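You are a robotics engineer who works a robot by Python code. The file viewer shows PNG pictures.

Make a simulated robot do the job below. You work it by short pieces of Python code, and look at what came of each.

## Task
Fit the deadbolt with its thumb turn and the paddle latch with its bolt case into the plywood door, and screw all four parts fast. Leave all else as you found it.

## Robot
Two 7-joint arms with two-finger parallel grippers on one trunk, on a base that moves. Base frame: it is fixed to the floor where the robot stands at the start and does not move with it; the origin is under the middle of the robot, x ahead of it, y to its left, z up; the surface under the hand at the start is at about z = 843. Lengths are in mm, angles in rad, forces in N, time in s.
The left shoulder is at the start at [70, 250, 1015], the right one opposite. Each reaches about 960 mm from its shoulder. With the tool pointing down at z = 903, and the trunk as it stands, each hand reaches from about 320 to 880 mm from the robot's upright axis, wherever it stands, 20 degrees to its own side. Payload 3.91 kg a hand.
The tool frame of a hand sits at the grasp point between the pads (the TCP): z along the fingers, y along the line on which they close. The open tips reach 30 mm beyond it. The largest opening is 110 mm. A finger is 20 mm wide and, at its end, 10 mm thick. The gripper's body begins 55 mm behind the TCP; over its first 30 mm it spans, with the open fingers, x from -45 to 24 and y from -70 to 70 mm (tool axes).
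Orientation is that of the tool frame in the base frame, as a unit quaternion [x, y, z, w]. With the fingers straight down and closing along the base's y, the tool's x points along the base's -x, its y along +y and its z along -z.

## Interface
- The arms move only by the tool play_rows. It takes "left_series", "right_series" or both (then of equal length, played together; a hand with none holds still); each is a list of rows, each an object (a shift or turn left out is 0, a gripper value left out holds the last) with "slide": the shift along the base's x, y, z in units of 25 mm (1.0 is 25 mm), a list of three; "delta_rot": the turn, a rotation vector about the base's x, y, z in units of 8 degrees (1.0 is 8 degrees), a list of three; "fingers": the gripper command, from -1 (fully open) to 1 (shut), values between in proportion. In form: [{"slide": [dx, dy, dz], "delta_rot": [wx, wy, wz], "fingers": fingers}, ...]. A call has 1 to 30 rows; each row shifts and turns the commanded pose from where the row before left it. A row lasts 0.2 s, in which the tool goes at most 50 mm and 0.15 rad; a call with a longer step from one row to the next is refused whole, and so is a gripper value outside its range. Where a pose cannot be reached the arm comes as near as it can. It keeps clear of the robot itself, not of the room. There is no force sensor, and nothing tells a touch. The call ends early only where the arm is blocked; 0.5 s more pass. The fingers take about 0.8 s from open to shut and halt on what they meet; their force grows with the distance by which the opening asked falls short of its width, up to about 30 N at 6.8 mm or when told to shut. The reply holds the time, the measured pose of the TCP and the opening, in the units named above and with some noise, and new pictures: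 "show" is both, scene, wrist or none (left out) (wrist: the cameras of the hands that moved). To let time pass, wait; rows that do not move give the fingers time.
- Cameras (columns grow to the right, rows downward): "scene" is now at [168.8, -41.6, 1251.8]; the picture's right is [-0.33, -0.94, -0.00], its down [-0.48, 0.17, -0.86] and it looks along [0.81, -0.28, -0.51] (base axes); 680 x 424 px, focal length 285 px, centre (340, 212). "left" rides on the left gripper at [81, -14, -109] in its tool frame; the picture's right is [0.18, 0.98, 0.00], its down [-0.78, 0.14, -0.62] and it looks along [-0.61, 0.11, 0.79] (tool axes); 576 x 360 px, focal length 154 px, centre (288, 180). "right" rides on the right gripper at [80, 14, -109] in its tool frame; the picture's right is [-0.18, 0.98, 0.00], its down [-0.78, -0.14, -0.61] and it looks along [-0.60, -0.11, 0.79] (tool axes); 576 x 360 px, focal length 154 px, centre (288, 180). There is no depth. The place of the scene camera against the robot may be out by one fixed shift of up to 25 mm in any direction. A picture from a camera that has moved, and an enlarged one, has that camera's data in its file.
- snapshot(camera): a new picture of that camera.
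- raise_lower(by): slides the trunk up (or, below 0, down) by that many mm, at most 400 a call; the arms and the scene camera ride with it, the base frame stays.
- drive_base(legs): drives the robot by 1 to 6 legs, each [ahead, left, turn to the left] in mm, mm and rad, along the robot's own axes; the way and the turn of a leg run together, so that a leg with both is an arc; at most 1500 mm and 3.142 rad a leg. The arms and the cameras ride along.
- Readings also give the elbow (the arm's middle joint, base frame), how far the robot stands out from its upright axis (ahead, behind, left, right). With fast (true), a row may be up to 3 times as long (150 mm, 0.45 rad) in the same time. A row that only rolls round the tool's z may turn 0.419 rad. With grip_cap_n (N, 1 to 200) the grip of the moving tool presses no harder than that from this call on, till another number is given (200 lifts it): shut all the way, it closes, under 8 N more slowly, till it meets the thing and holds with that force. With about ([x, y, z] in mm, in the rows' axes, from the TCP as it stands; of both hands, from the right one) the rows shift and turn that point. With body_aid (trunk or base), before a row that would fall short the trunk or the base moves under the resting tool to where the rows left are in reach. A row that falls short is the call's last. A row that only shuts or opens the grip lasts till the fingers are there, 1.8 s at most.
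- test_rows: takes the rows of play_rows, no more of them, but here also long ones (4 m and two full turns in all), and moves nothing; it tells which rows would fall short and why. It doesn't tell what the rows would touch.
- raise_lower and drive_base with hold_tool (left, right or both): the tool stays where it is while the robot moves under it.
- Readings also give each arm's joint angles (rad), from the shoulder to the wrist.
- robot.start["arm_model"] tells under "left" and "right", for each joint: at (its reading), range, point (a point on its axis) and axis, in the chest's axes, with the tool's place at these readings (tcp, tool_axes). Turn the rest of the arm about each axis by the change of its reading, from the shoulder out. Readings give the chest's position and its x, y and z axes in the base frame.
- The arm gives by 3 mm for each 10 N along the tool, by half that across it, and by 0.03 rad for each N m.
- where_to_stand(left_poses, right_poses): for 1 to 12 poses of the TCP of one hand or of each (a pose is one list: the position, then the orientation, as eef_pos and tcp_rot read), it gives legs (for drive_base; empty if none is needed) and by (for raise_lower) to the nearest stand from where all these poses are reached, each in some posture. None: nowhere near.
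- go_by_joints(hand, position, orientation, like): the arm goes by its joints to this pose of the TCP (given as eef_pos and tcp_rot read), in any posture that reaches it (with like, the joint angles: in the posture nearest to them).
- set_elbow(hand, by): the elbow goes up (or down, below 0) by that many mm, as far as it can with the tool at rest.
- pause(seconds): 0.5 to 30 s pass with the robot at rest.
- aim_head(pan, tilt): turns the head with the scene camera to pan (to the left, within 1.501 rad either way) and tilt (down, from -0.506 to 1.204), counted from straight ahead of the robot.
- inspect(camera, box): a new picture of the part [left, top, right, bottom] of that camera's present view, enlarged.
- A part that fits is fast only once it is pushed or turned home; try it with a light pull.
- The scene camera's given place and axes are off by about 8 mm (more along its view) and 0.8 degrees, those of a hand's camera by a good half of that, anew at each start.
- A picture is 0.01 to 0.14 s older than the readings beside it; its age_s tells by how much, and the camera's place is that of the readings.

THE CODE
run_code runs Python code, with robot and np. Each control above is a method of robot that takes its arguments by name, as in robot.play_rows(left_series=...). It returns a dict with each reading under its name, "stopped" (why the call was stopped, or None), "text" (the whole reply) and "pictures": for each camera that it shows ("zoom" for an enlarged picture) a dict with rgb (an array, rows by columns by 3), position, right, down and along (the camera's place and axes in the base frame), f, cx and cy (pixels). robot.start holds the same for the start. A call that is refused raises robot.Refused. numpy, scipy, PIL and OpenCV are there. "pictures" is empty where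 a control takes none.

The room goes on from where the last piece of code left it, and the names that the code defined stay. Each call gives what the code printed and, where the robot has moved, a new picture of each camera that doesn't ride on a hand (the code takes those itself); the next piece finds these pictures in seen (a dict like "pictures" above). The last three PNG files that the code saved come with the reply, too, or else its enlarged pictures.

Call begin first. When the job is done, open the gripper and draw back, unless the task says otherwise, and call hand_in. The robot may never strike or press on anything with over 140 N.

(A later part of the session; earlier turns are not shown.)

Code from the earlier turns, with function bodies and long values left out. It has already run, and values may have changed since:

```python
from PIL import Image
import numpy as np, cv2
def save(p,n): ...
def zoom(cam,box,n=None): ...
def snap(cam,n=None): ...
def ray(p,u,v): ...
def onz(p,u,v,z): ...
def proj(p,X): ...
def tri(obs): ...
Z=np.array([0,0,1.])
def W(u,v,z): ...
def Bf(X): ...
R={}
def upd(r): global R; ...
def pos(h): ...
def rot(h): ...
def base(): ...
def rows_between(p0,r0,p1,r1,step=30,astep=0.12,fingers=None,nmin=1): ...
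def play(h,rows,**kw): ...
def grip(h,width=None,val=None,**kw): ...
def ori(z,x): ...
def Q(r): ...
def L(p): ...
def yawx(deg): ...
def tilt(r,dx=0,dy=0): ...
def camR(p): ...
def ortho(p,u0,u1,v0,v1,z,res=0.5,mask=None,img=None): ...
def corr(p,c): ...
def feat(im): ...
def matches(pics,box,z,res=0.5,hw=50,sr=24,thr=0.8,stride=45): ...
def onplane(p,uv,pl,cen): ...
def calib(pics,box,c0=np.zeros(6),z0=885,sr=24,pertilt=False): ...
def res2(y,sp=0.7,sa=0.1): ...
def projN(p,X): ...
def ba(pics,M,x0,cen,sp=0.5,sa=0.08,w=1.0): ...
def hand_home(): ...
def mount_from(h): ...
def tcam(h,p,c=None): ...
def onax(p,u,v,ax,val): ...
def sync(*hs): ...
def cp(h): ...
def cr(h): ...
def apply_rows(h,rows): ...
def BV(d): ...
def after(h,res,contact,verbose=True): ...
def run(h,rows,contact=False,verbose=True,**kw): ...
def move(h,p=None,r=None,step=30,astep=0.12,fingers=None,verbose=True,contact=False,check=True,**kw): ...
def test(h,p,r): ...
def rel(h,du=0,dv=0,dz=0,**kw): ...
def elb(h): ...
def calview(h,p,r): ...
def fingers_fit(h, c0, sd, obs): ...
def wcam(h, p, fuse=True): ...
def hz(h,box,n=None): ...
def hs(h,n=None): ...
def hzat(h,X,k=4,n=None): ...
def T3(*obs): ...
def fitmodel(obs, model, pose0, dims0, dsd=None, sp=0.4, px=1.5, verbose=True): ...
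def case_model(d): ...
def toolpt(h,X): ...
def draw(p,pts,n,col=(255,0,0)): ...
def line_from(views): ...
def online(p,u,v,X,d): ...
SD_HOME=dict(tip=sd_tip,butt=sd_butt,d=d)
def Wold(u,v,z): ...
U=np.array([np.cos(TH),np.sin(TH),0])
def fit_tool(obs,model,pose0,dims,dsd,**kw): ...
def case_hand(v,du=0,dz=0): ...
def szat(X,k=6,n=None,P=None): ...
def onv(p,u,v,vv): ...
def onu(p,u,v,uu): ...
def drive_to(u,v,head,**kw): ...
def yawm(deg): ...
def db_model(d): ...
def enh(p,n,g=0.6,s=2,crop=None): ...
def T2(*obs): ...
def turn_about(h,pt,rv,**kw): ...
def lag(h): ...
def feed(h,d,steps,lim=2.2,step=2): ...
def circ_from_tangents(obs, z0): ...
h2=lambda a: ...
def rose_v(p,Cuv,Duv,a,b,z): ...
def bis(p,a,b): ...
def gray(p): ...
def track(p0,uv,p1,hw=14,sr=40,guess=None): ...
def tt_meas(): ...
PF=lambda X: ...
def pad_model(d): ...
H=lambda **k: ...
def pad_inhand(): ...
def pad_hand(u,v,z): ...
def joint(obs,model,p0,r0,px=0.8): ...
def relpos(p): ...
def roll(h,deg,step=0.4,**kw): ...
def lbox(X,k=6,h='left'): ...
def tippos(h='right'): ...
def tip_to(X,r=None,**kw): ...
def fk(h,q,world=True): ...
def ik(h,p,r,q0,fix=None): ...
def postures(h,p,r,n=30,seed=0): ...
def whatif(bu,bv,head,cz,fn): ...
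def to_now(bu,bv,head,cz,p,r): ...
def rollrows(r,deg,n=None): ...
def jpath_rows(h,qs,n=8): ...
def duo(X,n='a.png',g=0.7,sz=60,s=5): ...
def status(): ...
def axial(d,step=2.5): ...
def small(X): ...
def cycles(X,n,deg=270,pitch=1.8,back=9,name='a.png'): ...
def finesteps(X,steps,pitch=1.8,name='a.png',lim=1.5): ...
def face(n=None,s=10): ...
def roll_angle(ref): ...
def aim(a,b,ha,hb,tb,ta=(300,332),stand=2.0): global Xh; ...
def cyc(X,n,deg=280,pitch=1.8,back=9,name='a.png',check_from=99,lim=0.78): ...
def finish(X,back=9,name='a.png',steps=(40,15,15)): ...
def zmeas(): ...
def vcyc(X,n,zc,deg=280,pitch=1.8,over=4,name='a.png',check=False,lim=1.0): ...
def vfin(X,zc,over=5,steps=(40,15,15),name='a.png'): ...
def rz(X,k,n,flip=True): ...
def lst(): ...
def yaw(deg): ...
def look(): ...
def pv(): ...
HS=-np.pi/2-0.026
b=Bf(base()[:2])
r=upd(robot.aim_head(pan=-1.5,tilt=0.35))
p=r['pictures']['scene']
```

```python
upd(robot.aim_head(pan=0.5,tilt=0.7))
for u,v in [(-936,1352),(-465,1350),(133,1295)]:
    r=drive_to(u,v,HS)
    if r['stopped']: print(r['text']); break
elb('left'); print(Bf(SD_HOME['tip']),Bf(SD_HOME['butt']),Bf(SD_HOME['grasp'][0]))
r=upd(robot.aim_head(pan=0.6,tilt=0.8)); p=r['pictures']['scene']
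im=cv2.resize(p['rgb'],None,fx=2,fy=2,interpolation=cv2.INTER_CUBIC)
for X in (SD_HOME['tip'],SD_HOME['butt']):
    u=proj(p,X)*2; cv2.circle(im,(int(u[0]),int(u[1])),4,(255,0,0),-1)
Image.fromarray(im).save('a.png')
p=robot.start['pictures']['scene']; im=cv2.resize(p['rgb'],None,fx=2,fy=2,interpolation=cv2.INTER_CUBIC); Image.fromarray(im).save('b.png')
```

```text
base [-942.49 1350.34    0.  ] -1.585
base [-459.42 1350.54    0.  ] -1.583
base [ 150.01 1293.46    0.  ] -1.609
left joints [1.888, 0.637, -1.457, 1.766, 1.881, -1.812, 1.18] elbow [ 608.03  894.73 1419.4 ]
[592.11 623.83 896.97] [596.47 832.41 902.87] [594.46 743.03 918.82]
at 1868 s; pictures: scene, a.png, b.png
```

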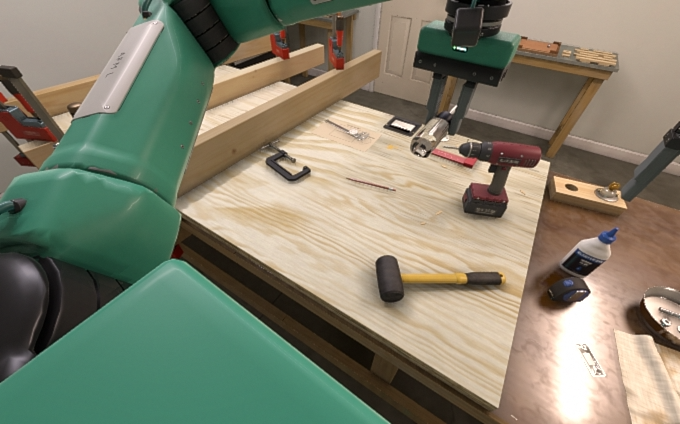

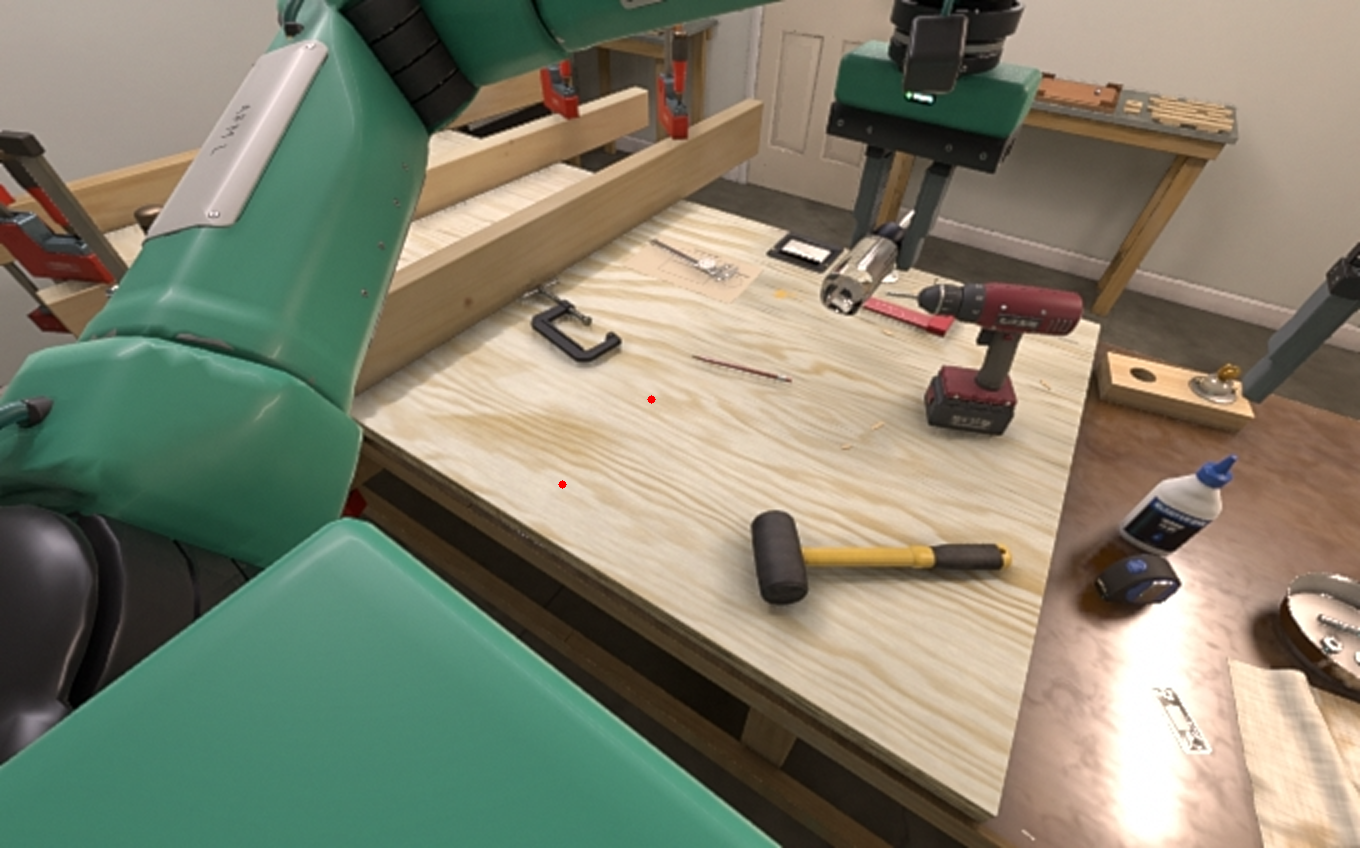

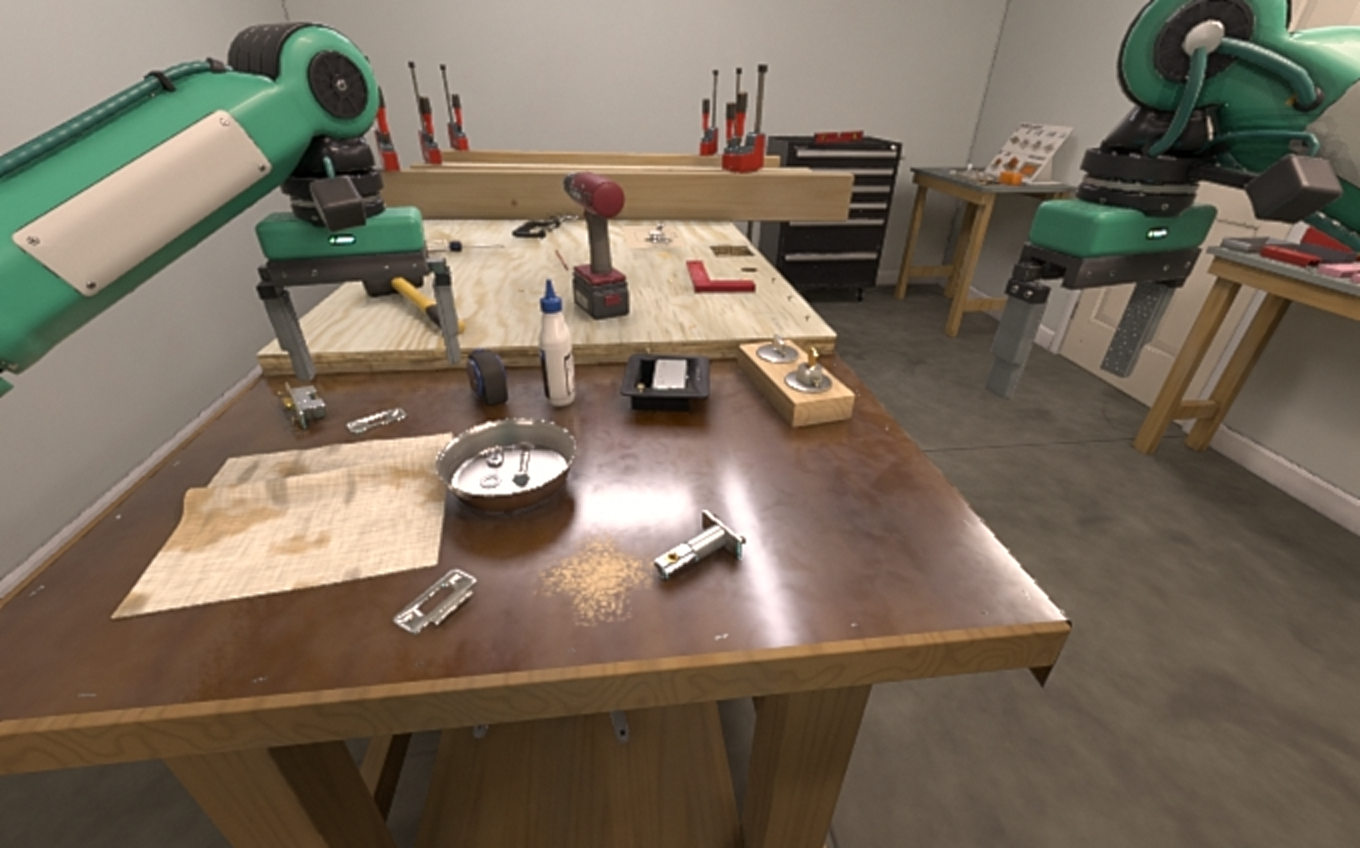

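```python
G,rG=SD_HOME['grasp']
move('left',G+Z*330-U*60,rG); elb('left')
move('left',G+Z*120,rG); elb('left')
move('left',G+Z*15,rG,step=15); elb('left')
upd(robot.pause(seconds=0.5))
p=hs('left'); Image.fromarray(p['rgb']).resize((1152,720)).save('a.png')
enh(szat(G-Z*20,4),'b.png',0.9,2)
```

```text
left cmd [ 534.46  743.03 1248.82] meas-cmd [-0.89 -0.58  1.88] deg [-0.11  0.09 -0.18] w 25.8 t 1871.2
left joints [1.782, 1.168, -1.485, 1.813, 1.719, -1.817, 0.675] elbow [ 748.13 1032.22 1349.3 ]
left cmd [ 594.46  743.03 1038.82] meas-cmd [-0.64 -1.41 -0.22] deg [-0.11  0.09 -0.18] w 25.8 t 1873.4
left joints [1.422, 1.265, -1.614, 1.773, 1.485, -1.395, 0.522] elbow [ 763.16 1063.83 1299.6 ]
left cmd [594.46 743.03 933.82] meas-cmd [ 0.38  0.96 -1.22] deg [0.13 0.19 0.23] w 25.8 t 1875.1
left joints [1.243, 1.201, -1.656, 1.679, 1.401, -1.194, 0.532] elbow [ 755.57 1049.29 1264.5 ]
at 1876 s; pictures: scene, a.png, b.png
```

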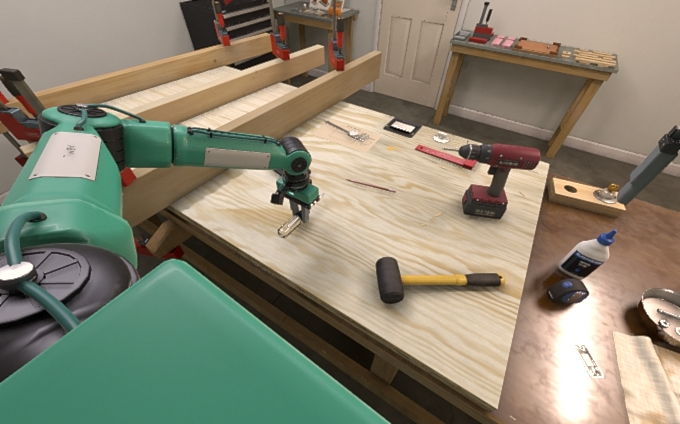

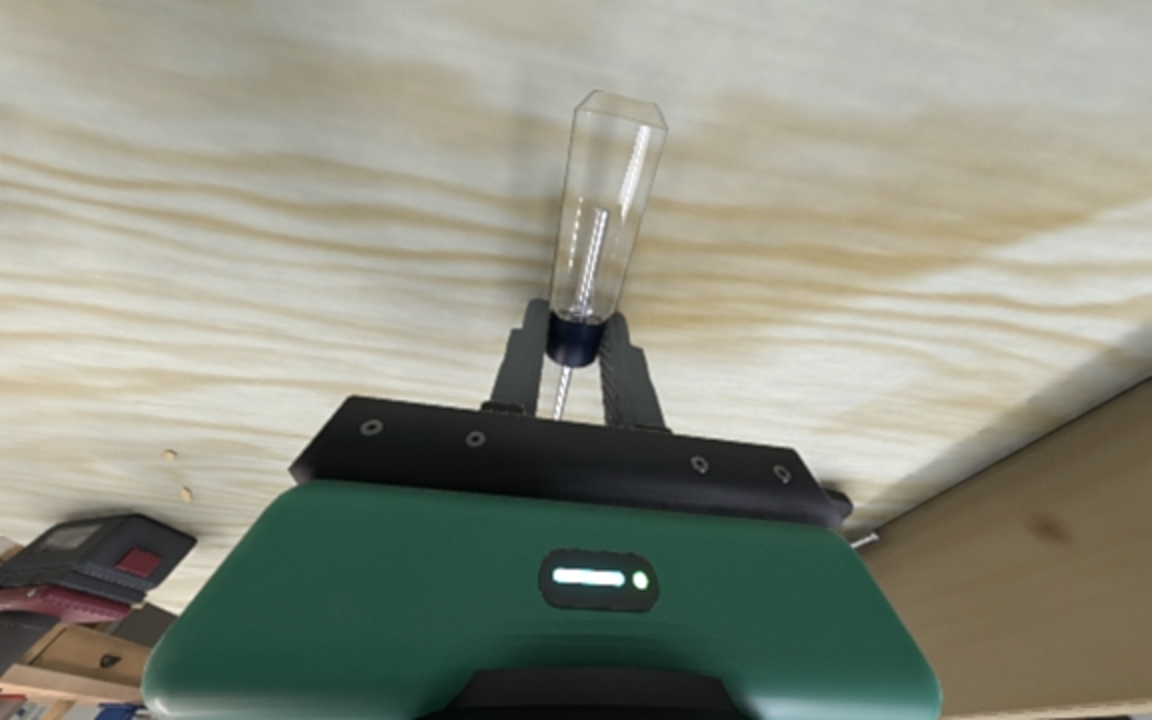

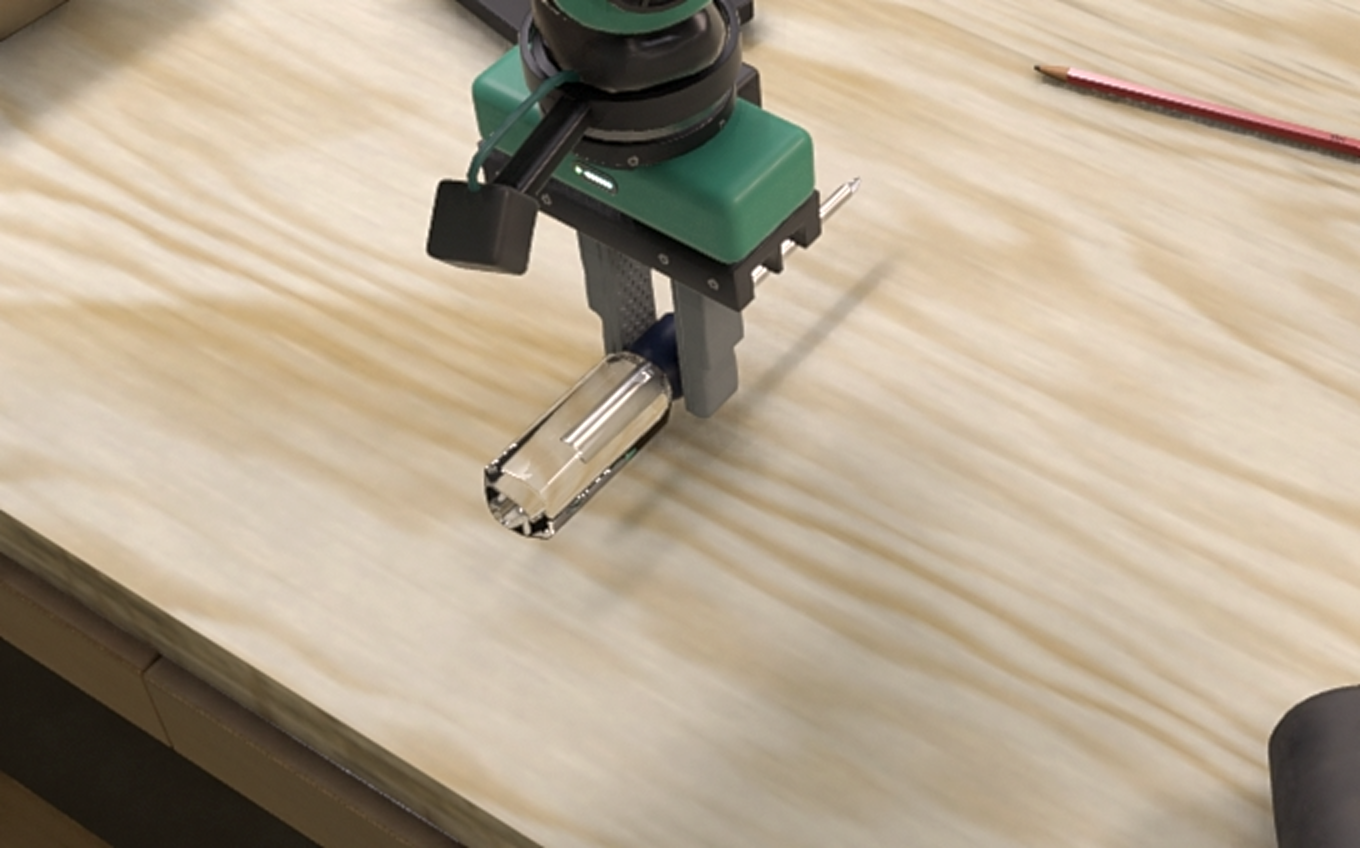

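```python
move('left',G+Z*4,rG,step=4)
for dz in (1,-1,-3,-4.5):
    move('left',G+Z*dz,rG,step=1.5,contact=True)
    if pos('left')[2]-cp('left')[2]>1.6: break
enh(szat(G-Z*20,4),'b.png',0.9,2)
```

```text
left cmd [594.46 743.03 922.82] meas-cmd [0.75 1.14 1.28] deg [-0.03  0.18  0.23] w 25.8 t 1876.5
left cmd [594.46 743.03 919.82] meas-cmd [ 0.05  0.58 -0.12] deg [-0.03  0.18  0.07] w 25.8 t 1877.4
left cmd [594.46 743.03 917.82] meas-cmd [ 0.53  0.28 -0.22] deg [-0.03  0.18  0.07] w 25.8 t 1878.0
left cmd [594.46 743.03 915.82] meas-cmd [0.67 0.1  1.68] deg [0.06 0.1  0.23] w 25.8 t 1878.5
at 1879 s; pictures: scene, b.png
```

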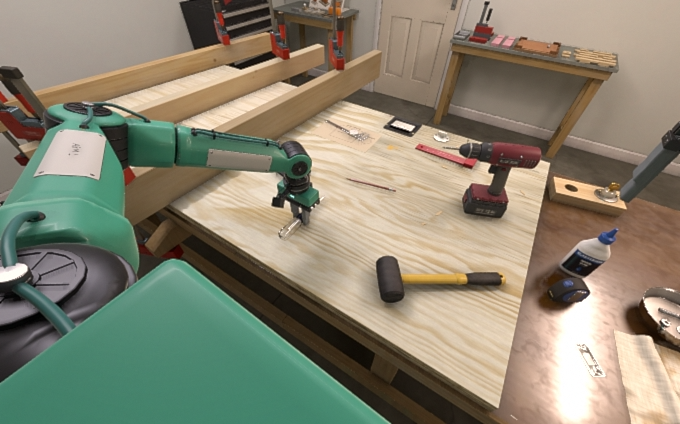

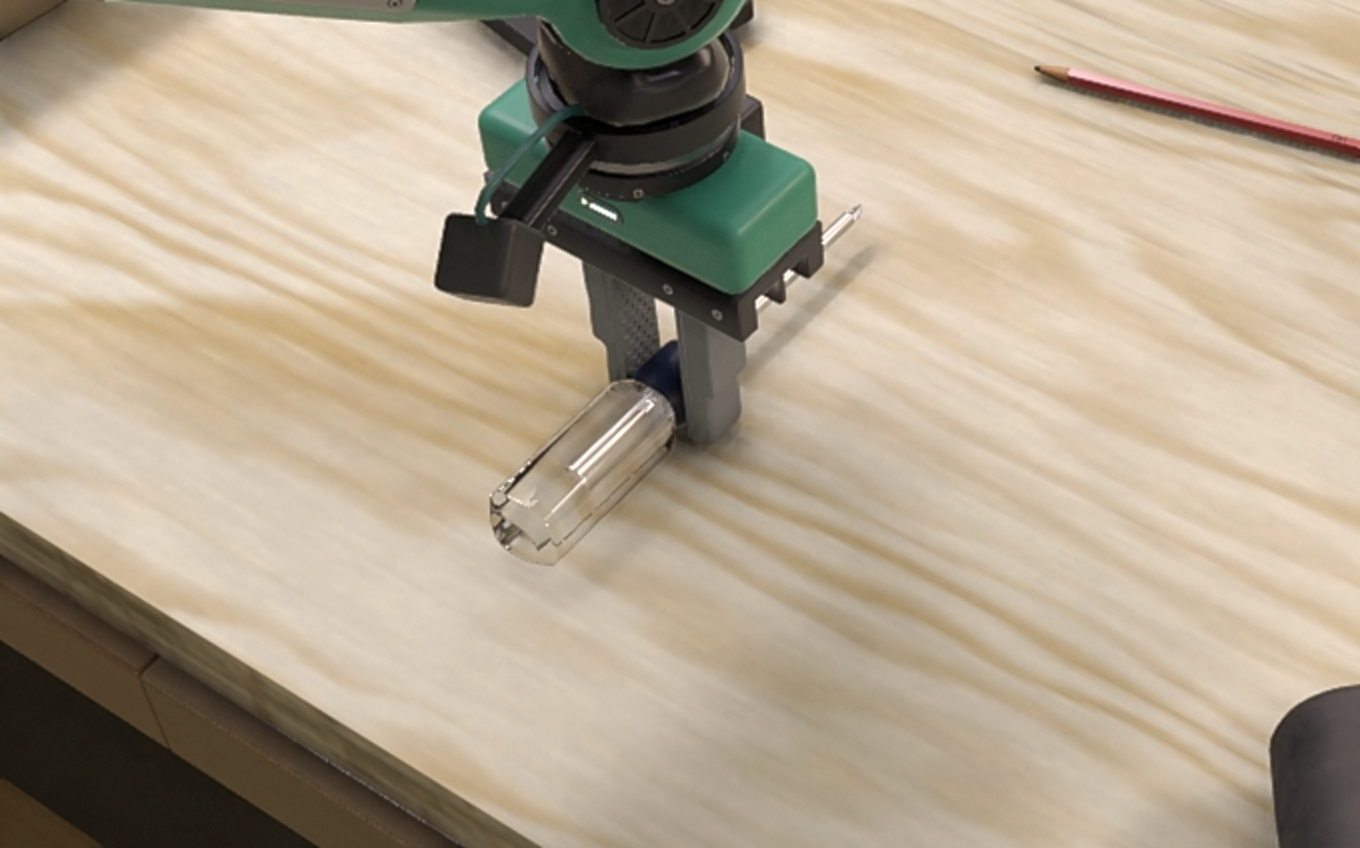

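```python
move('left',G-Z*2,rG,step=1.5,contact=True)
grip('left',width=30); grip('left',width=55)
upd(robot.pause(seconds=0.5))
move('left',G+Z*70,rG,step=12,contact=True); sync('left')
grip('left',val=-1)
p=hs('left'); im=cv2.resize(p['rgb'],None,fx=2,fy=2,interpolation=cv2.INTER_CUBIC)
for X in (SD_HOME['tip'],SD_HOME['butt']):
    u=proj(p,X)*2; cv2.circle(im,(int(u[0]),int(u[1])),4,(255,0,0),-1)
Image.fromarray(im).save('a.png')
move('left',G+Z*200-U*80,rG)
move('left',W(320,770,1300),rG); elb('left')
q=szat(G-Z*20,3); im=cv2.resize(q['rgb'],None,fx=2,fy=2,interpolation=cv2.INTER_CUBIC)
for X in (SD_HOME['tip'],SD_HOME['butt']):
    u=proj(q,X)*2; cv2.circle(im,(int(u[0]),int(u[1])),4,(255,0,0),-1)
Image.fromarray(im).save('b.png')
```

```text
left cmd [594.46 743.03 916.82] meas-cmd [-1.11 -0.18  0.18] deg [ 0.25 -0.2  -0.18] w 25.8 t 1879.2
left width 30.1
left width 54.9
left cmd [594.46 743.03 988.82] meas-cmd [ 0.72  0.83 -0.62] deg [ 0.32 -0.12 -0.34] w 54.9 t 1882.8
left width 109.7
left cmd [ 514.46  743.03 1118.82] meas-cmd [-0.55 -1.48  2.68] deg [-0.   -0.15  0.3 ] w 109.7 t 1885.4
left cmd [ 320.  770. 1300.] meas-cmd [-0.46  0.02  0.1 ] deg [-0.43  0.06  0.39] w 109.7 t 1887.7
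left joints [1.845, 0.763, -1.428, 1.897, 1.864, -1.815, 1.203] elbow [ 646.76  919.93 1399.3 ]
at 1888 s; pictures: scene, a.png, b.png
```

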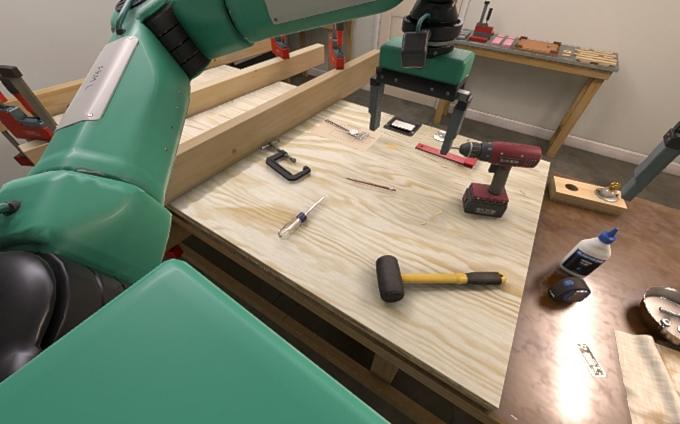

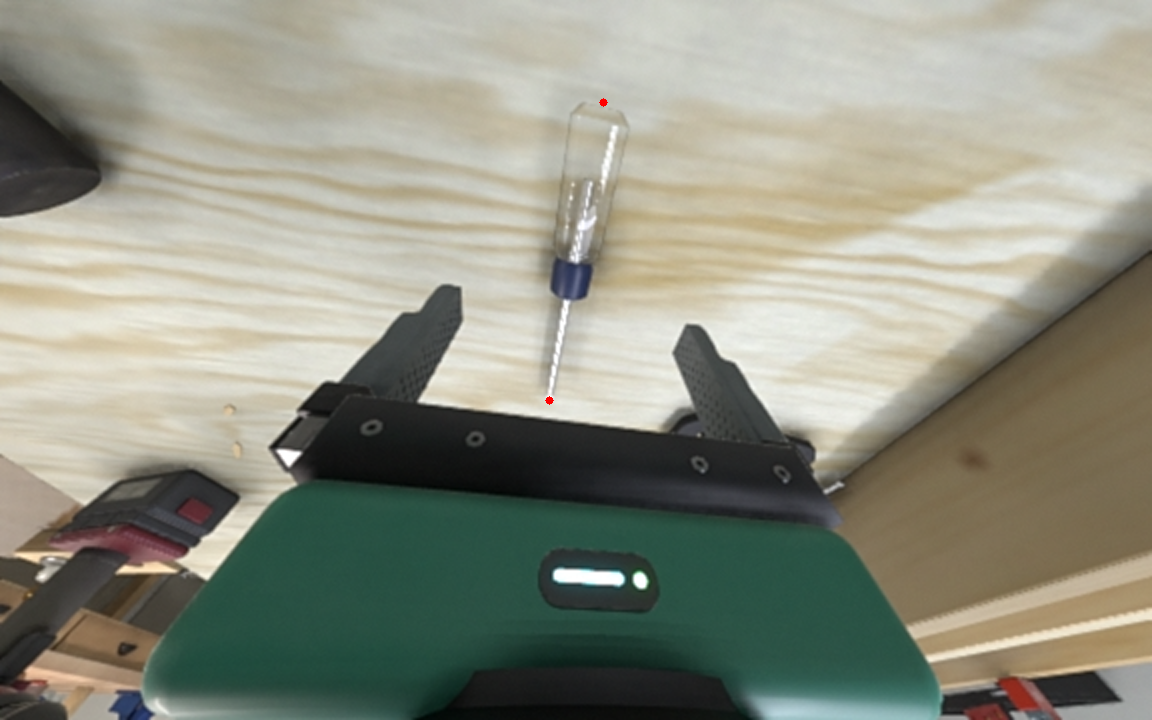

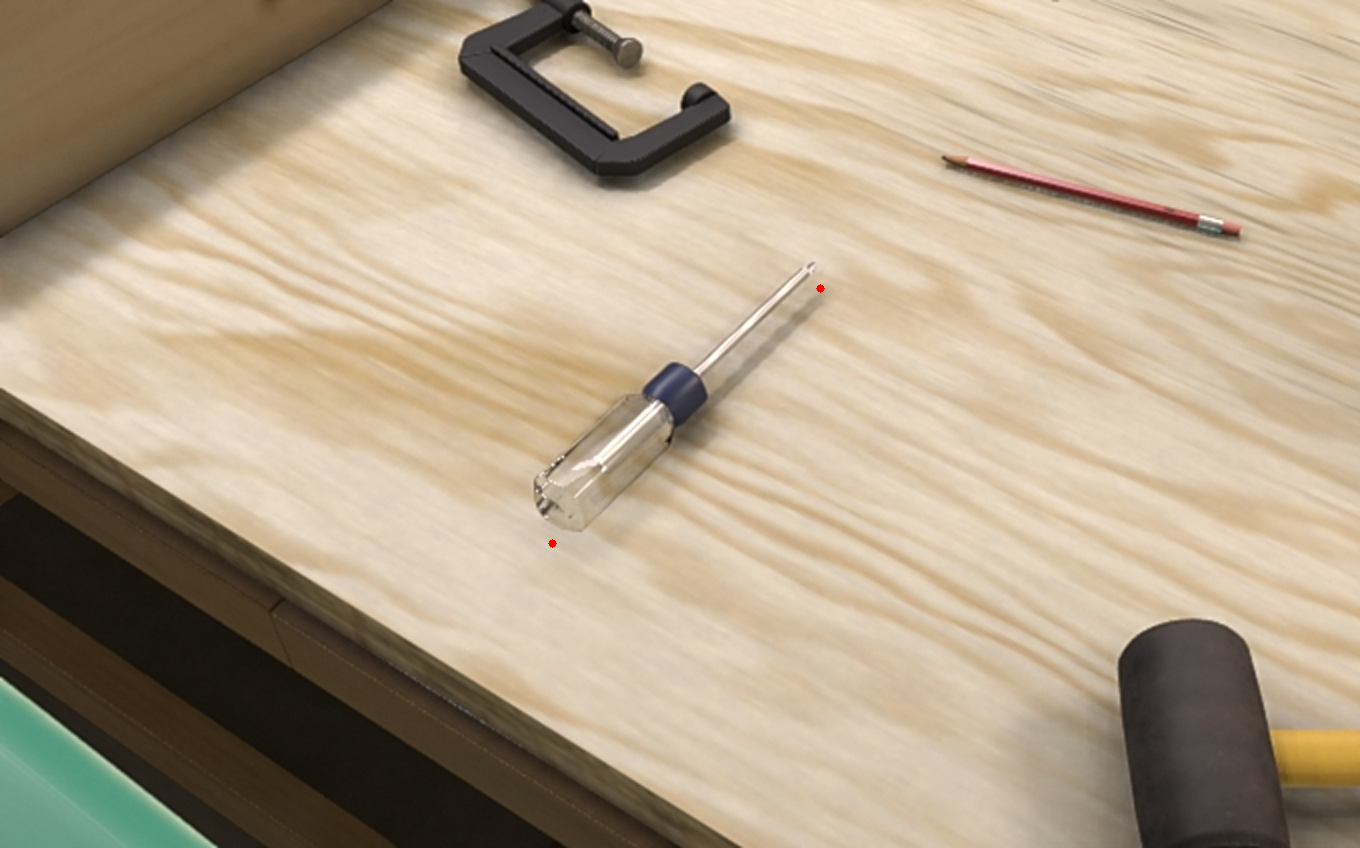

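```python
r=drive_to(100,1400,HS); print(r['stopped'])
r=upd(robot.aim_head(pan=0.0,tilt=0.65)); p=r['pictures']['scene']; Image.fromarray(p['rgb']).resize((1360,848),Image.BICUBIC).save('a.png')
enh(szat(W(480,50,885),6),'b.png',0.9,2)
print(R['left_width'],R['right_width'],Bf(pos('left')),Bf(pos('right')))
```

```text
base [  97.33 1401.64    0.  ] -1.596
None
109.7 109.9 [ 276.34  879.34 1299.9 ] [ -66.33  860.74 1308.4 ]
at 1891 s; pictures: scene, a.png, b.png
```

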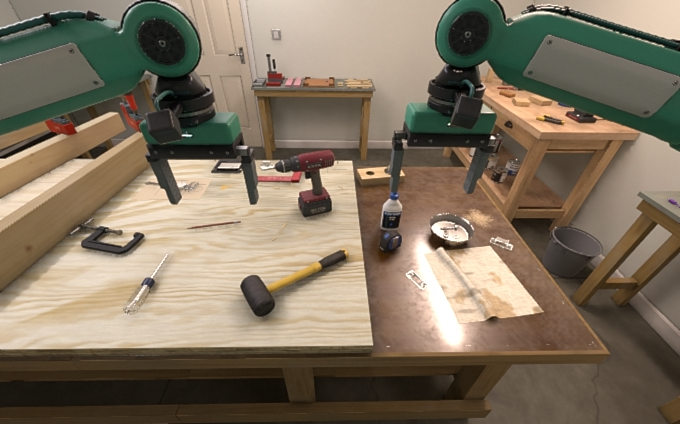

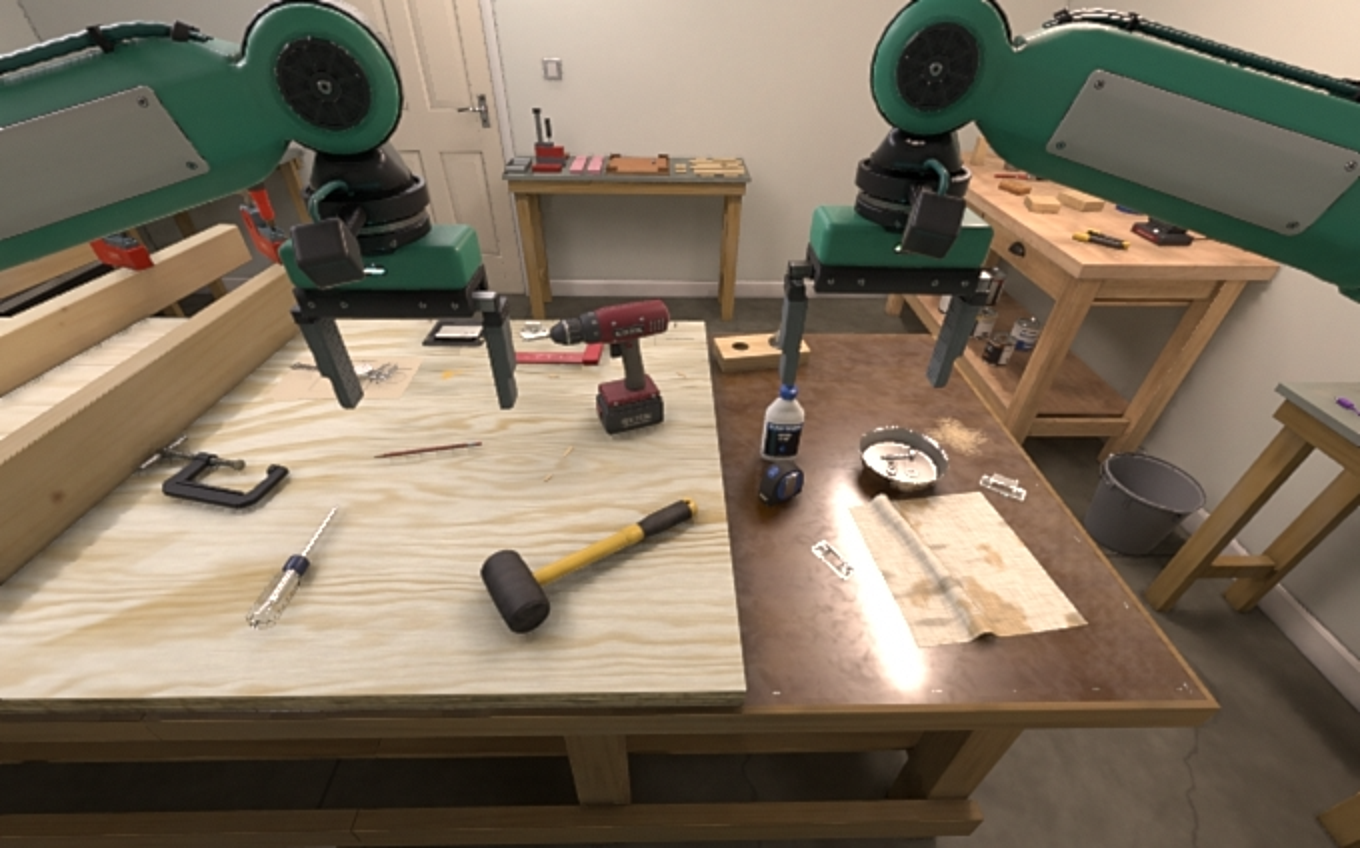

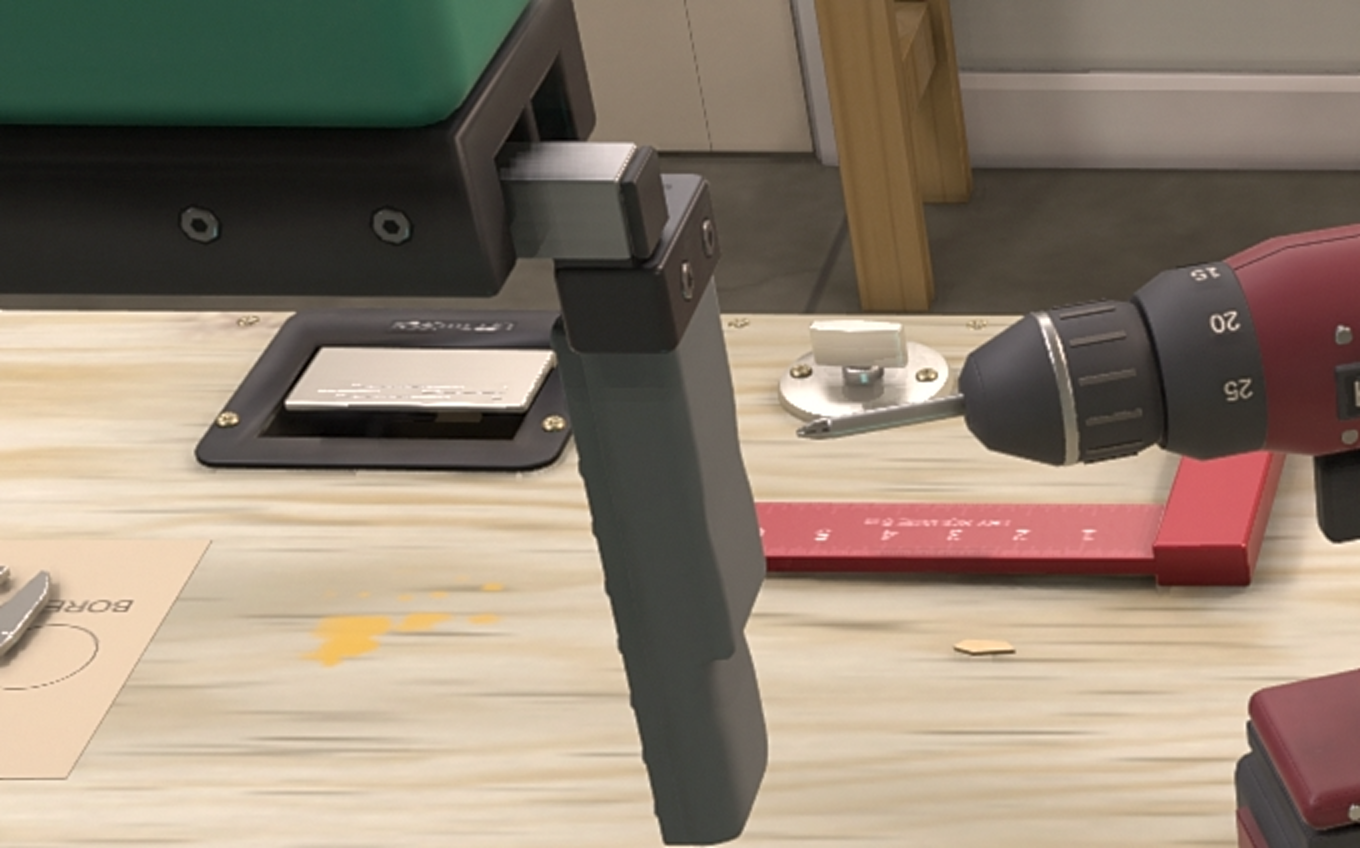

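Request:
hand_in()

```text
Handed in.
```

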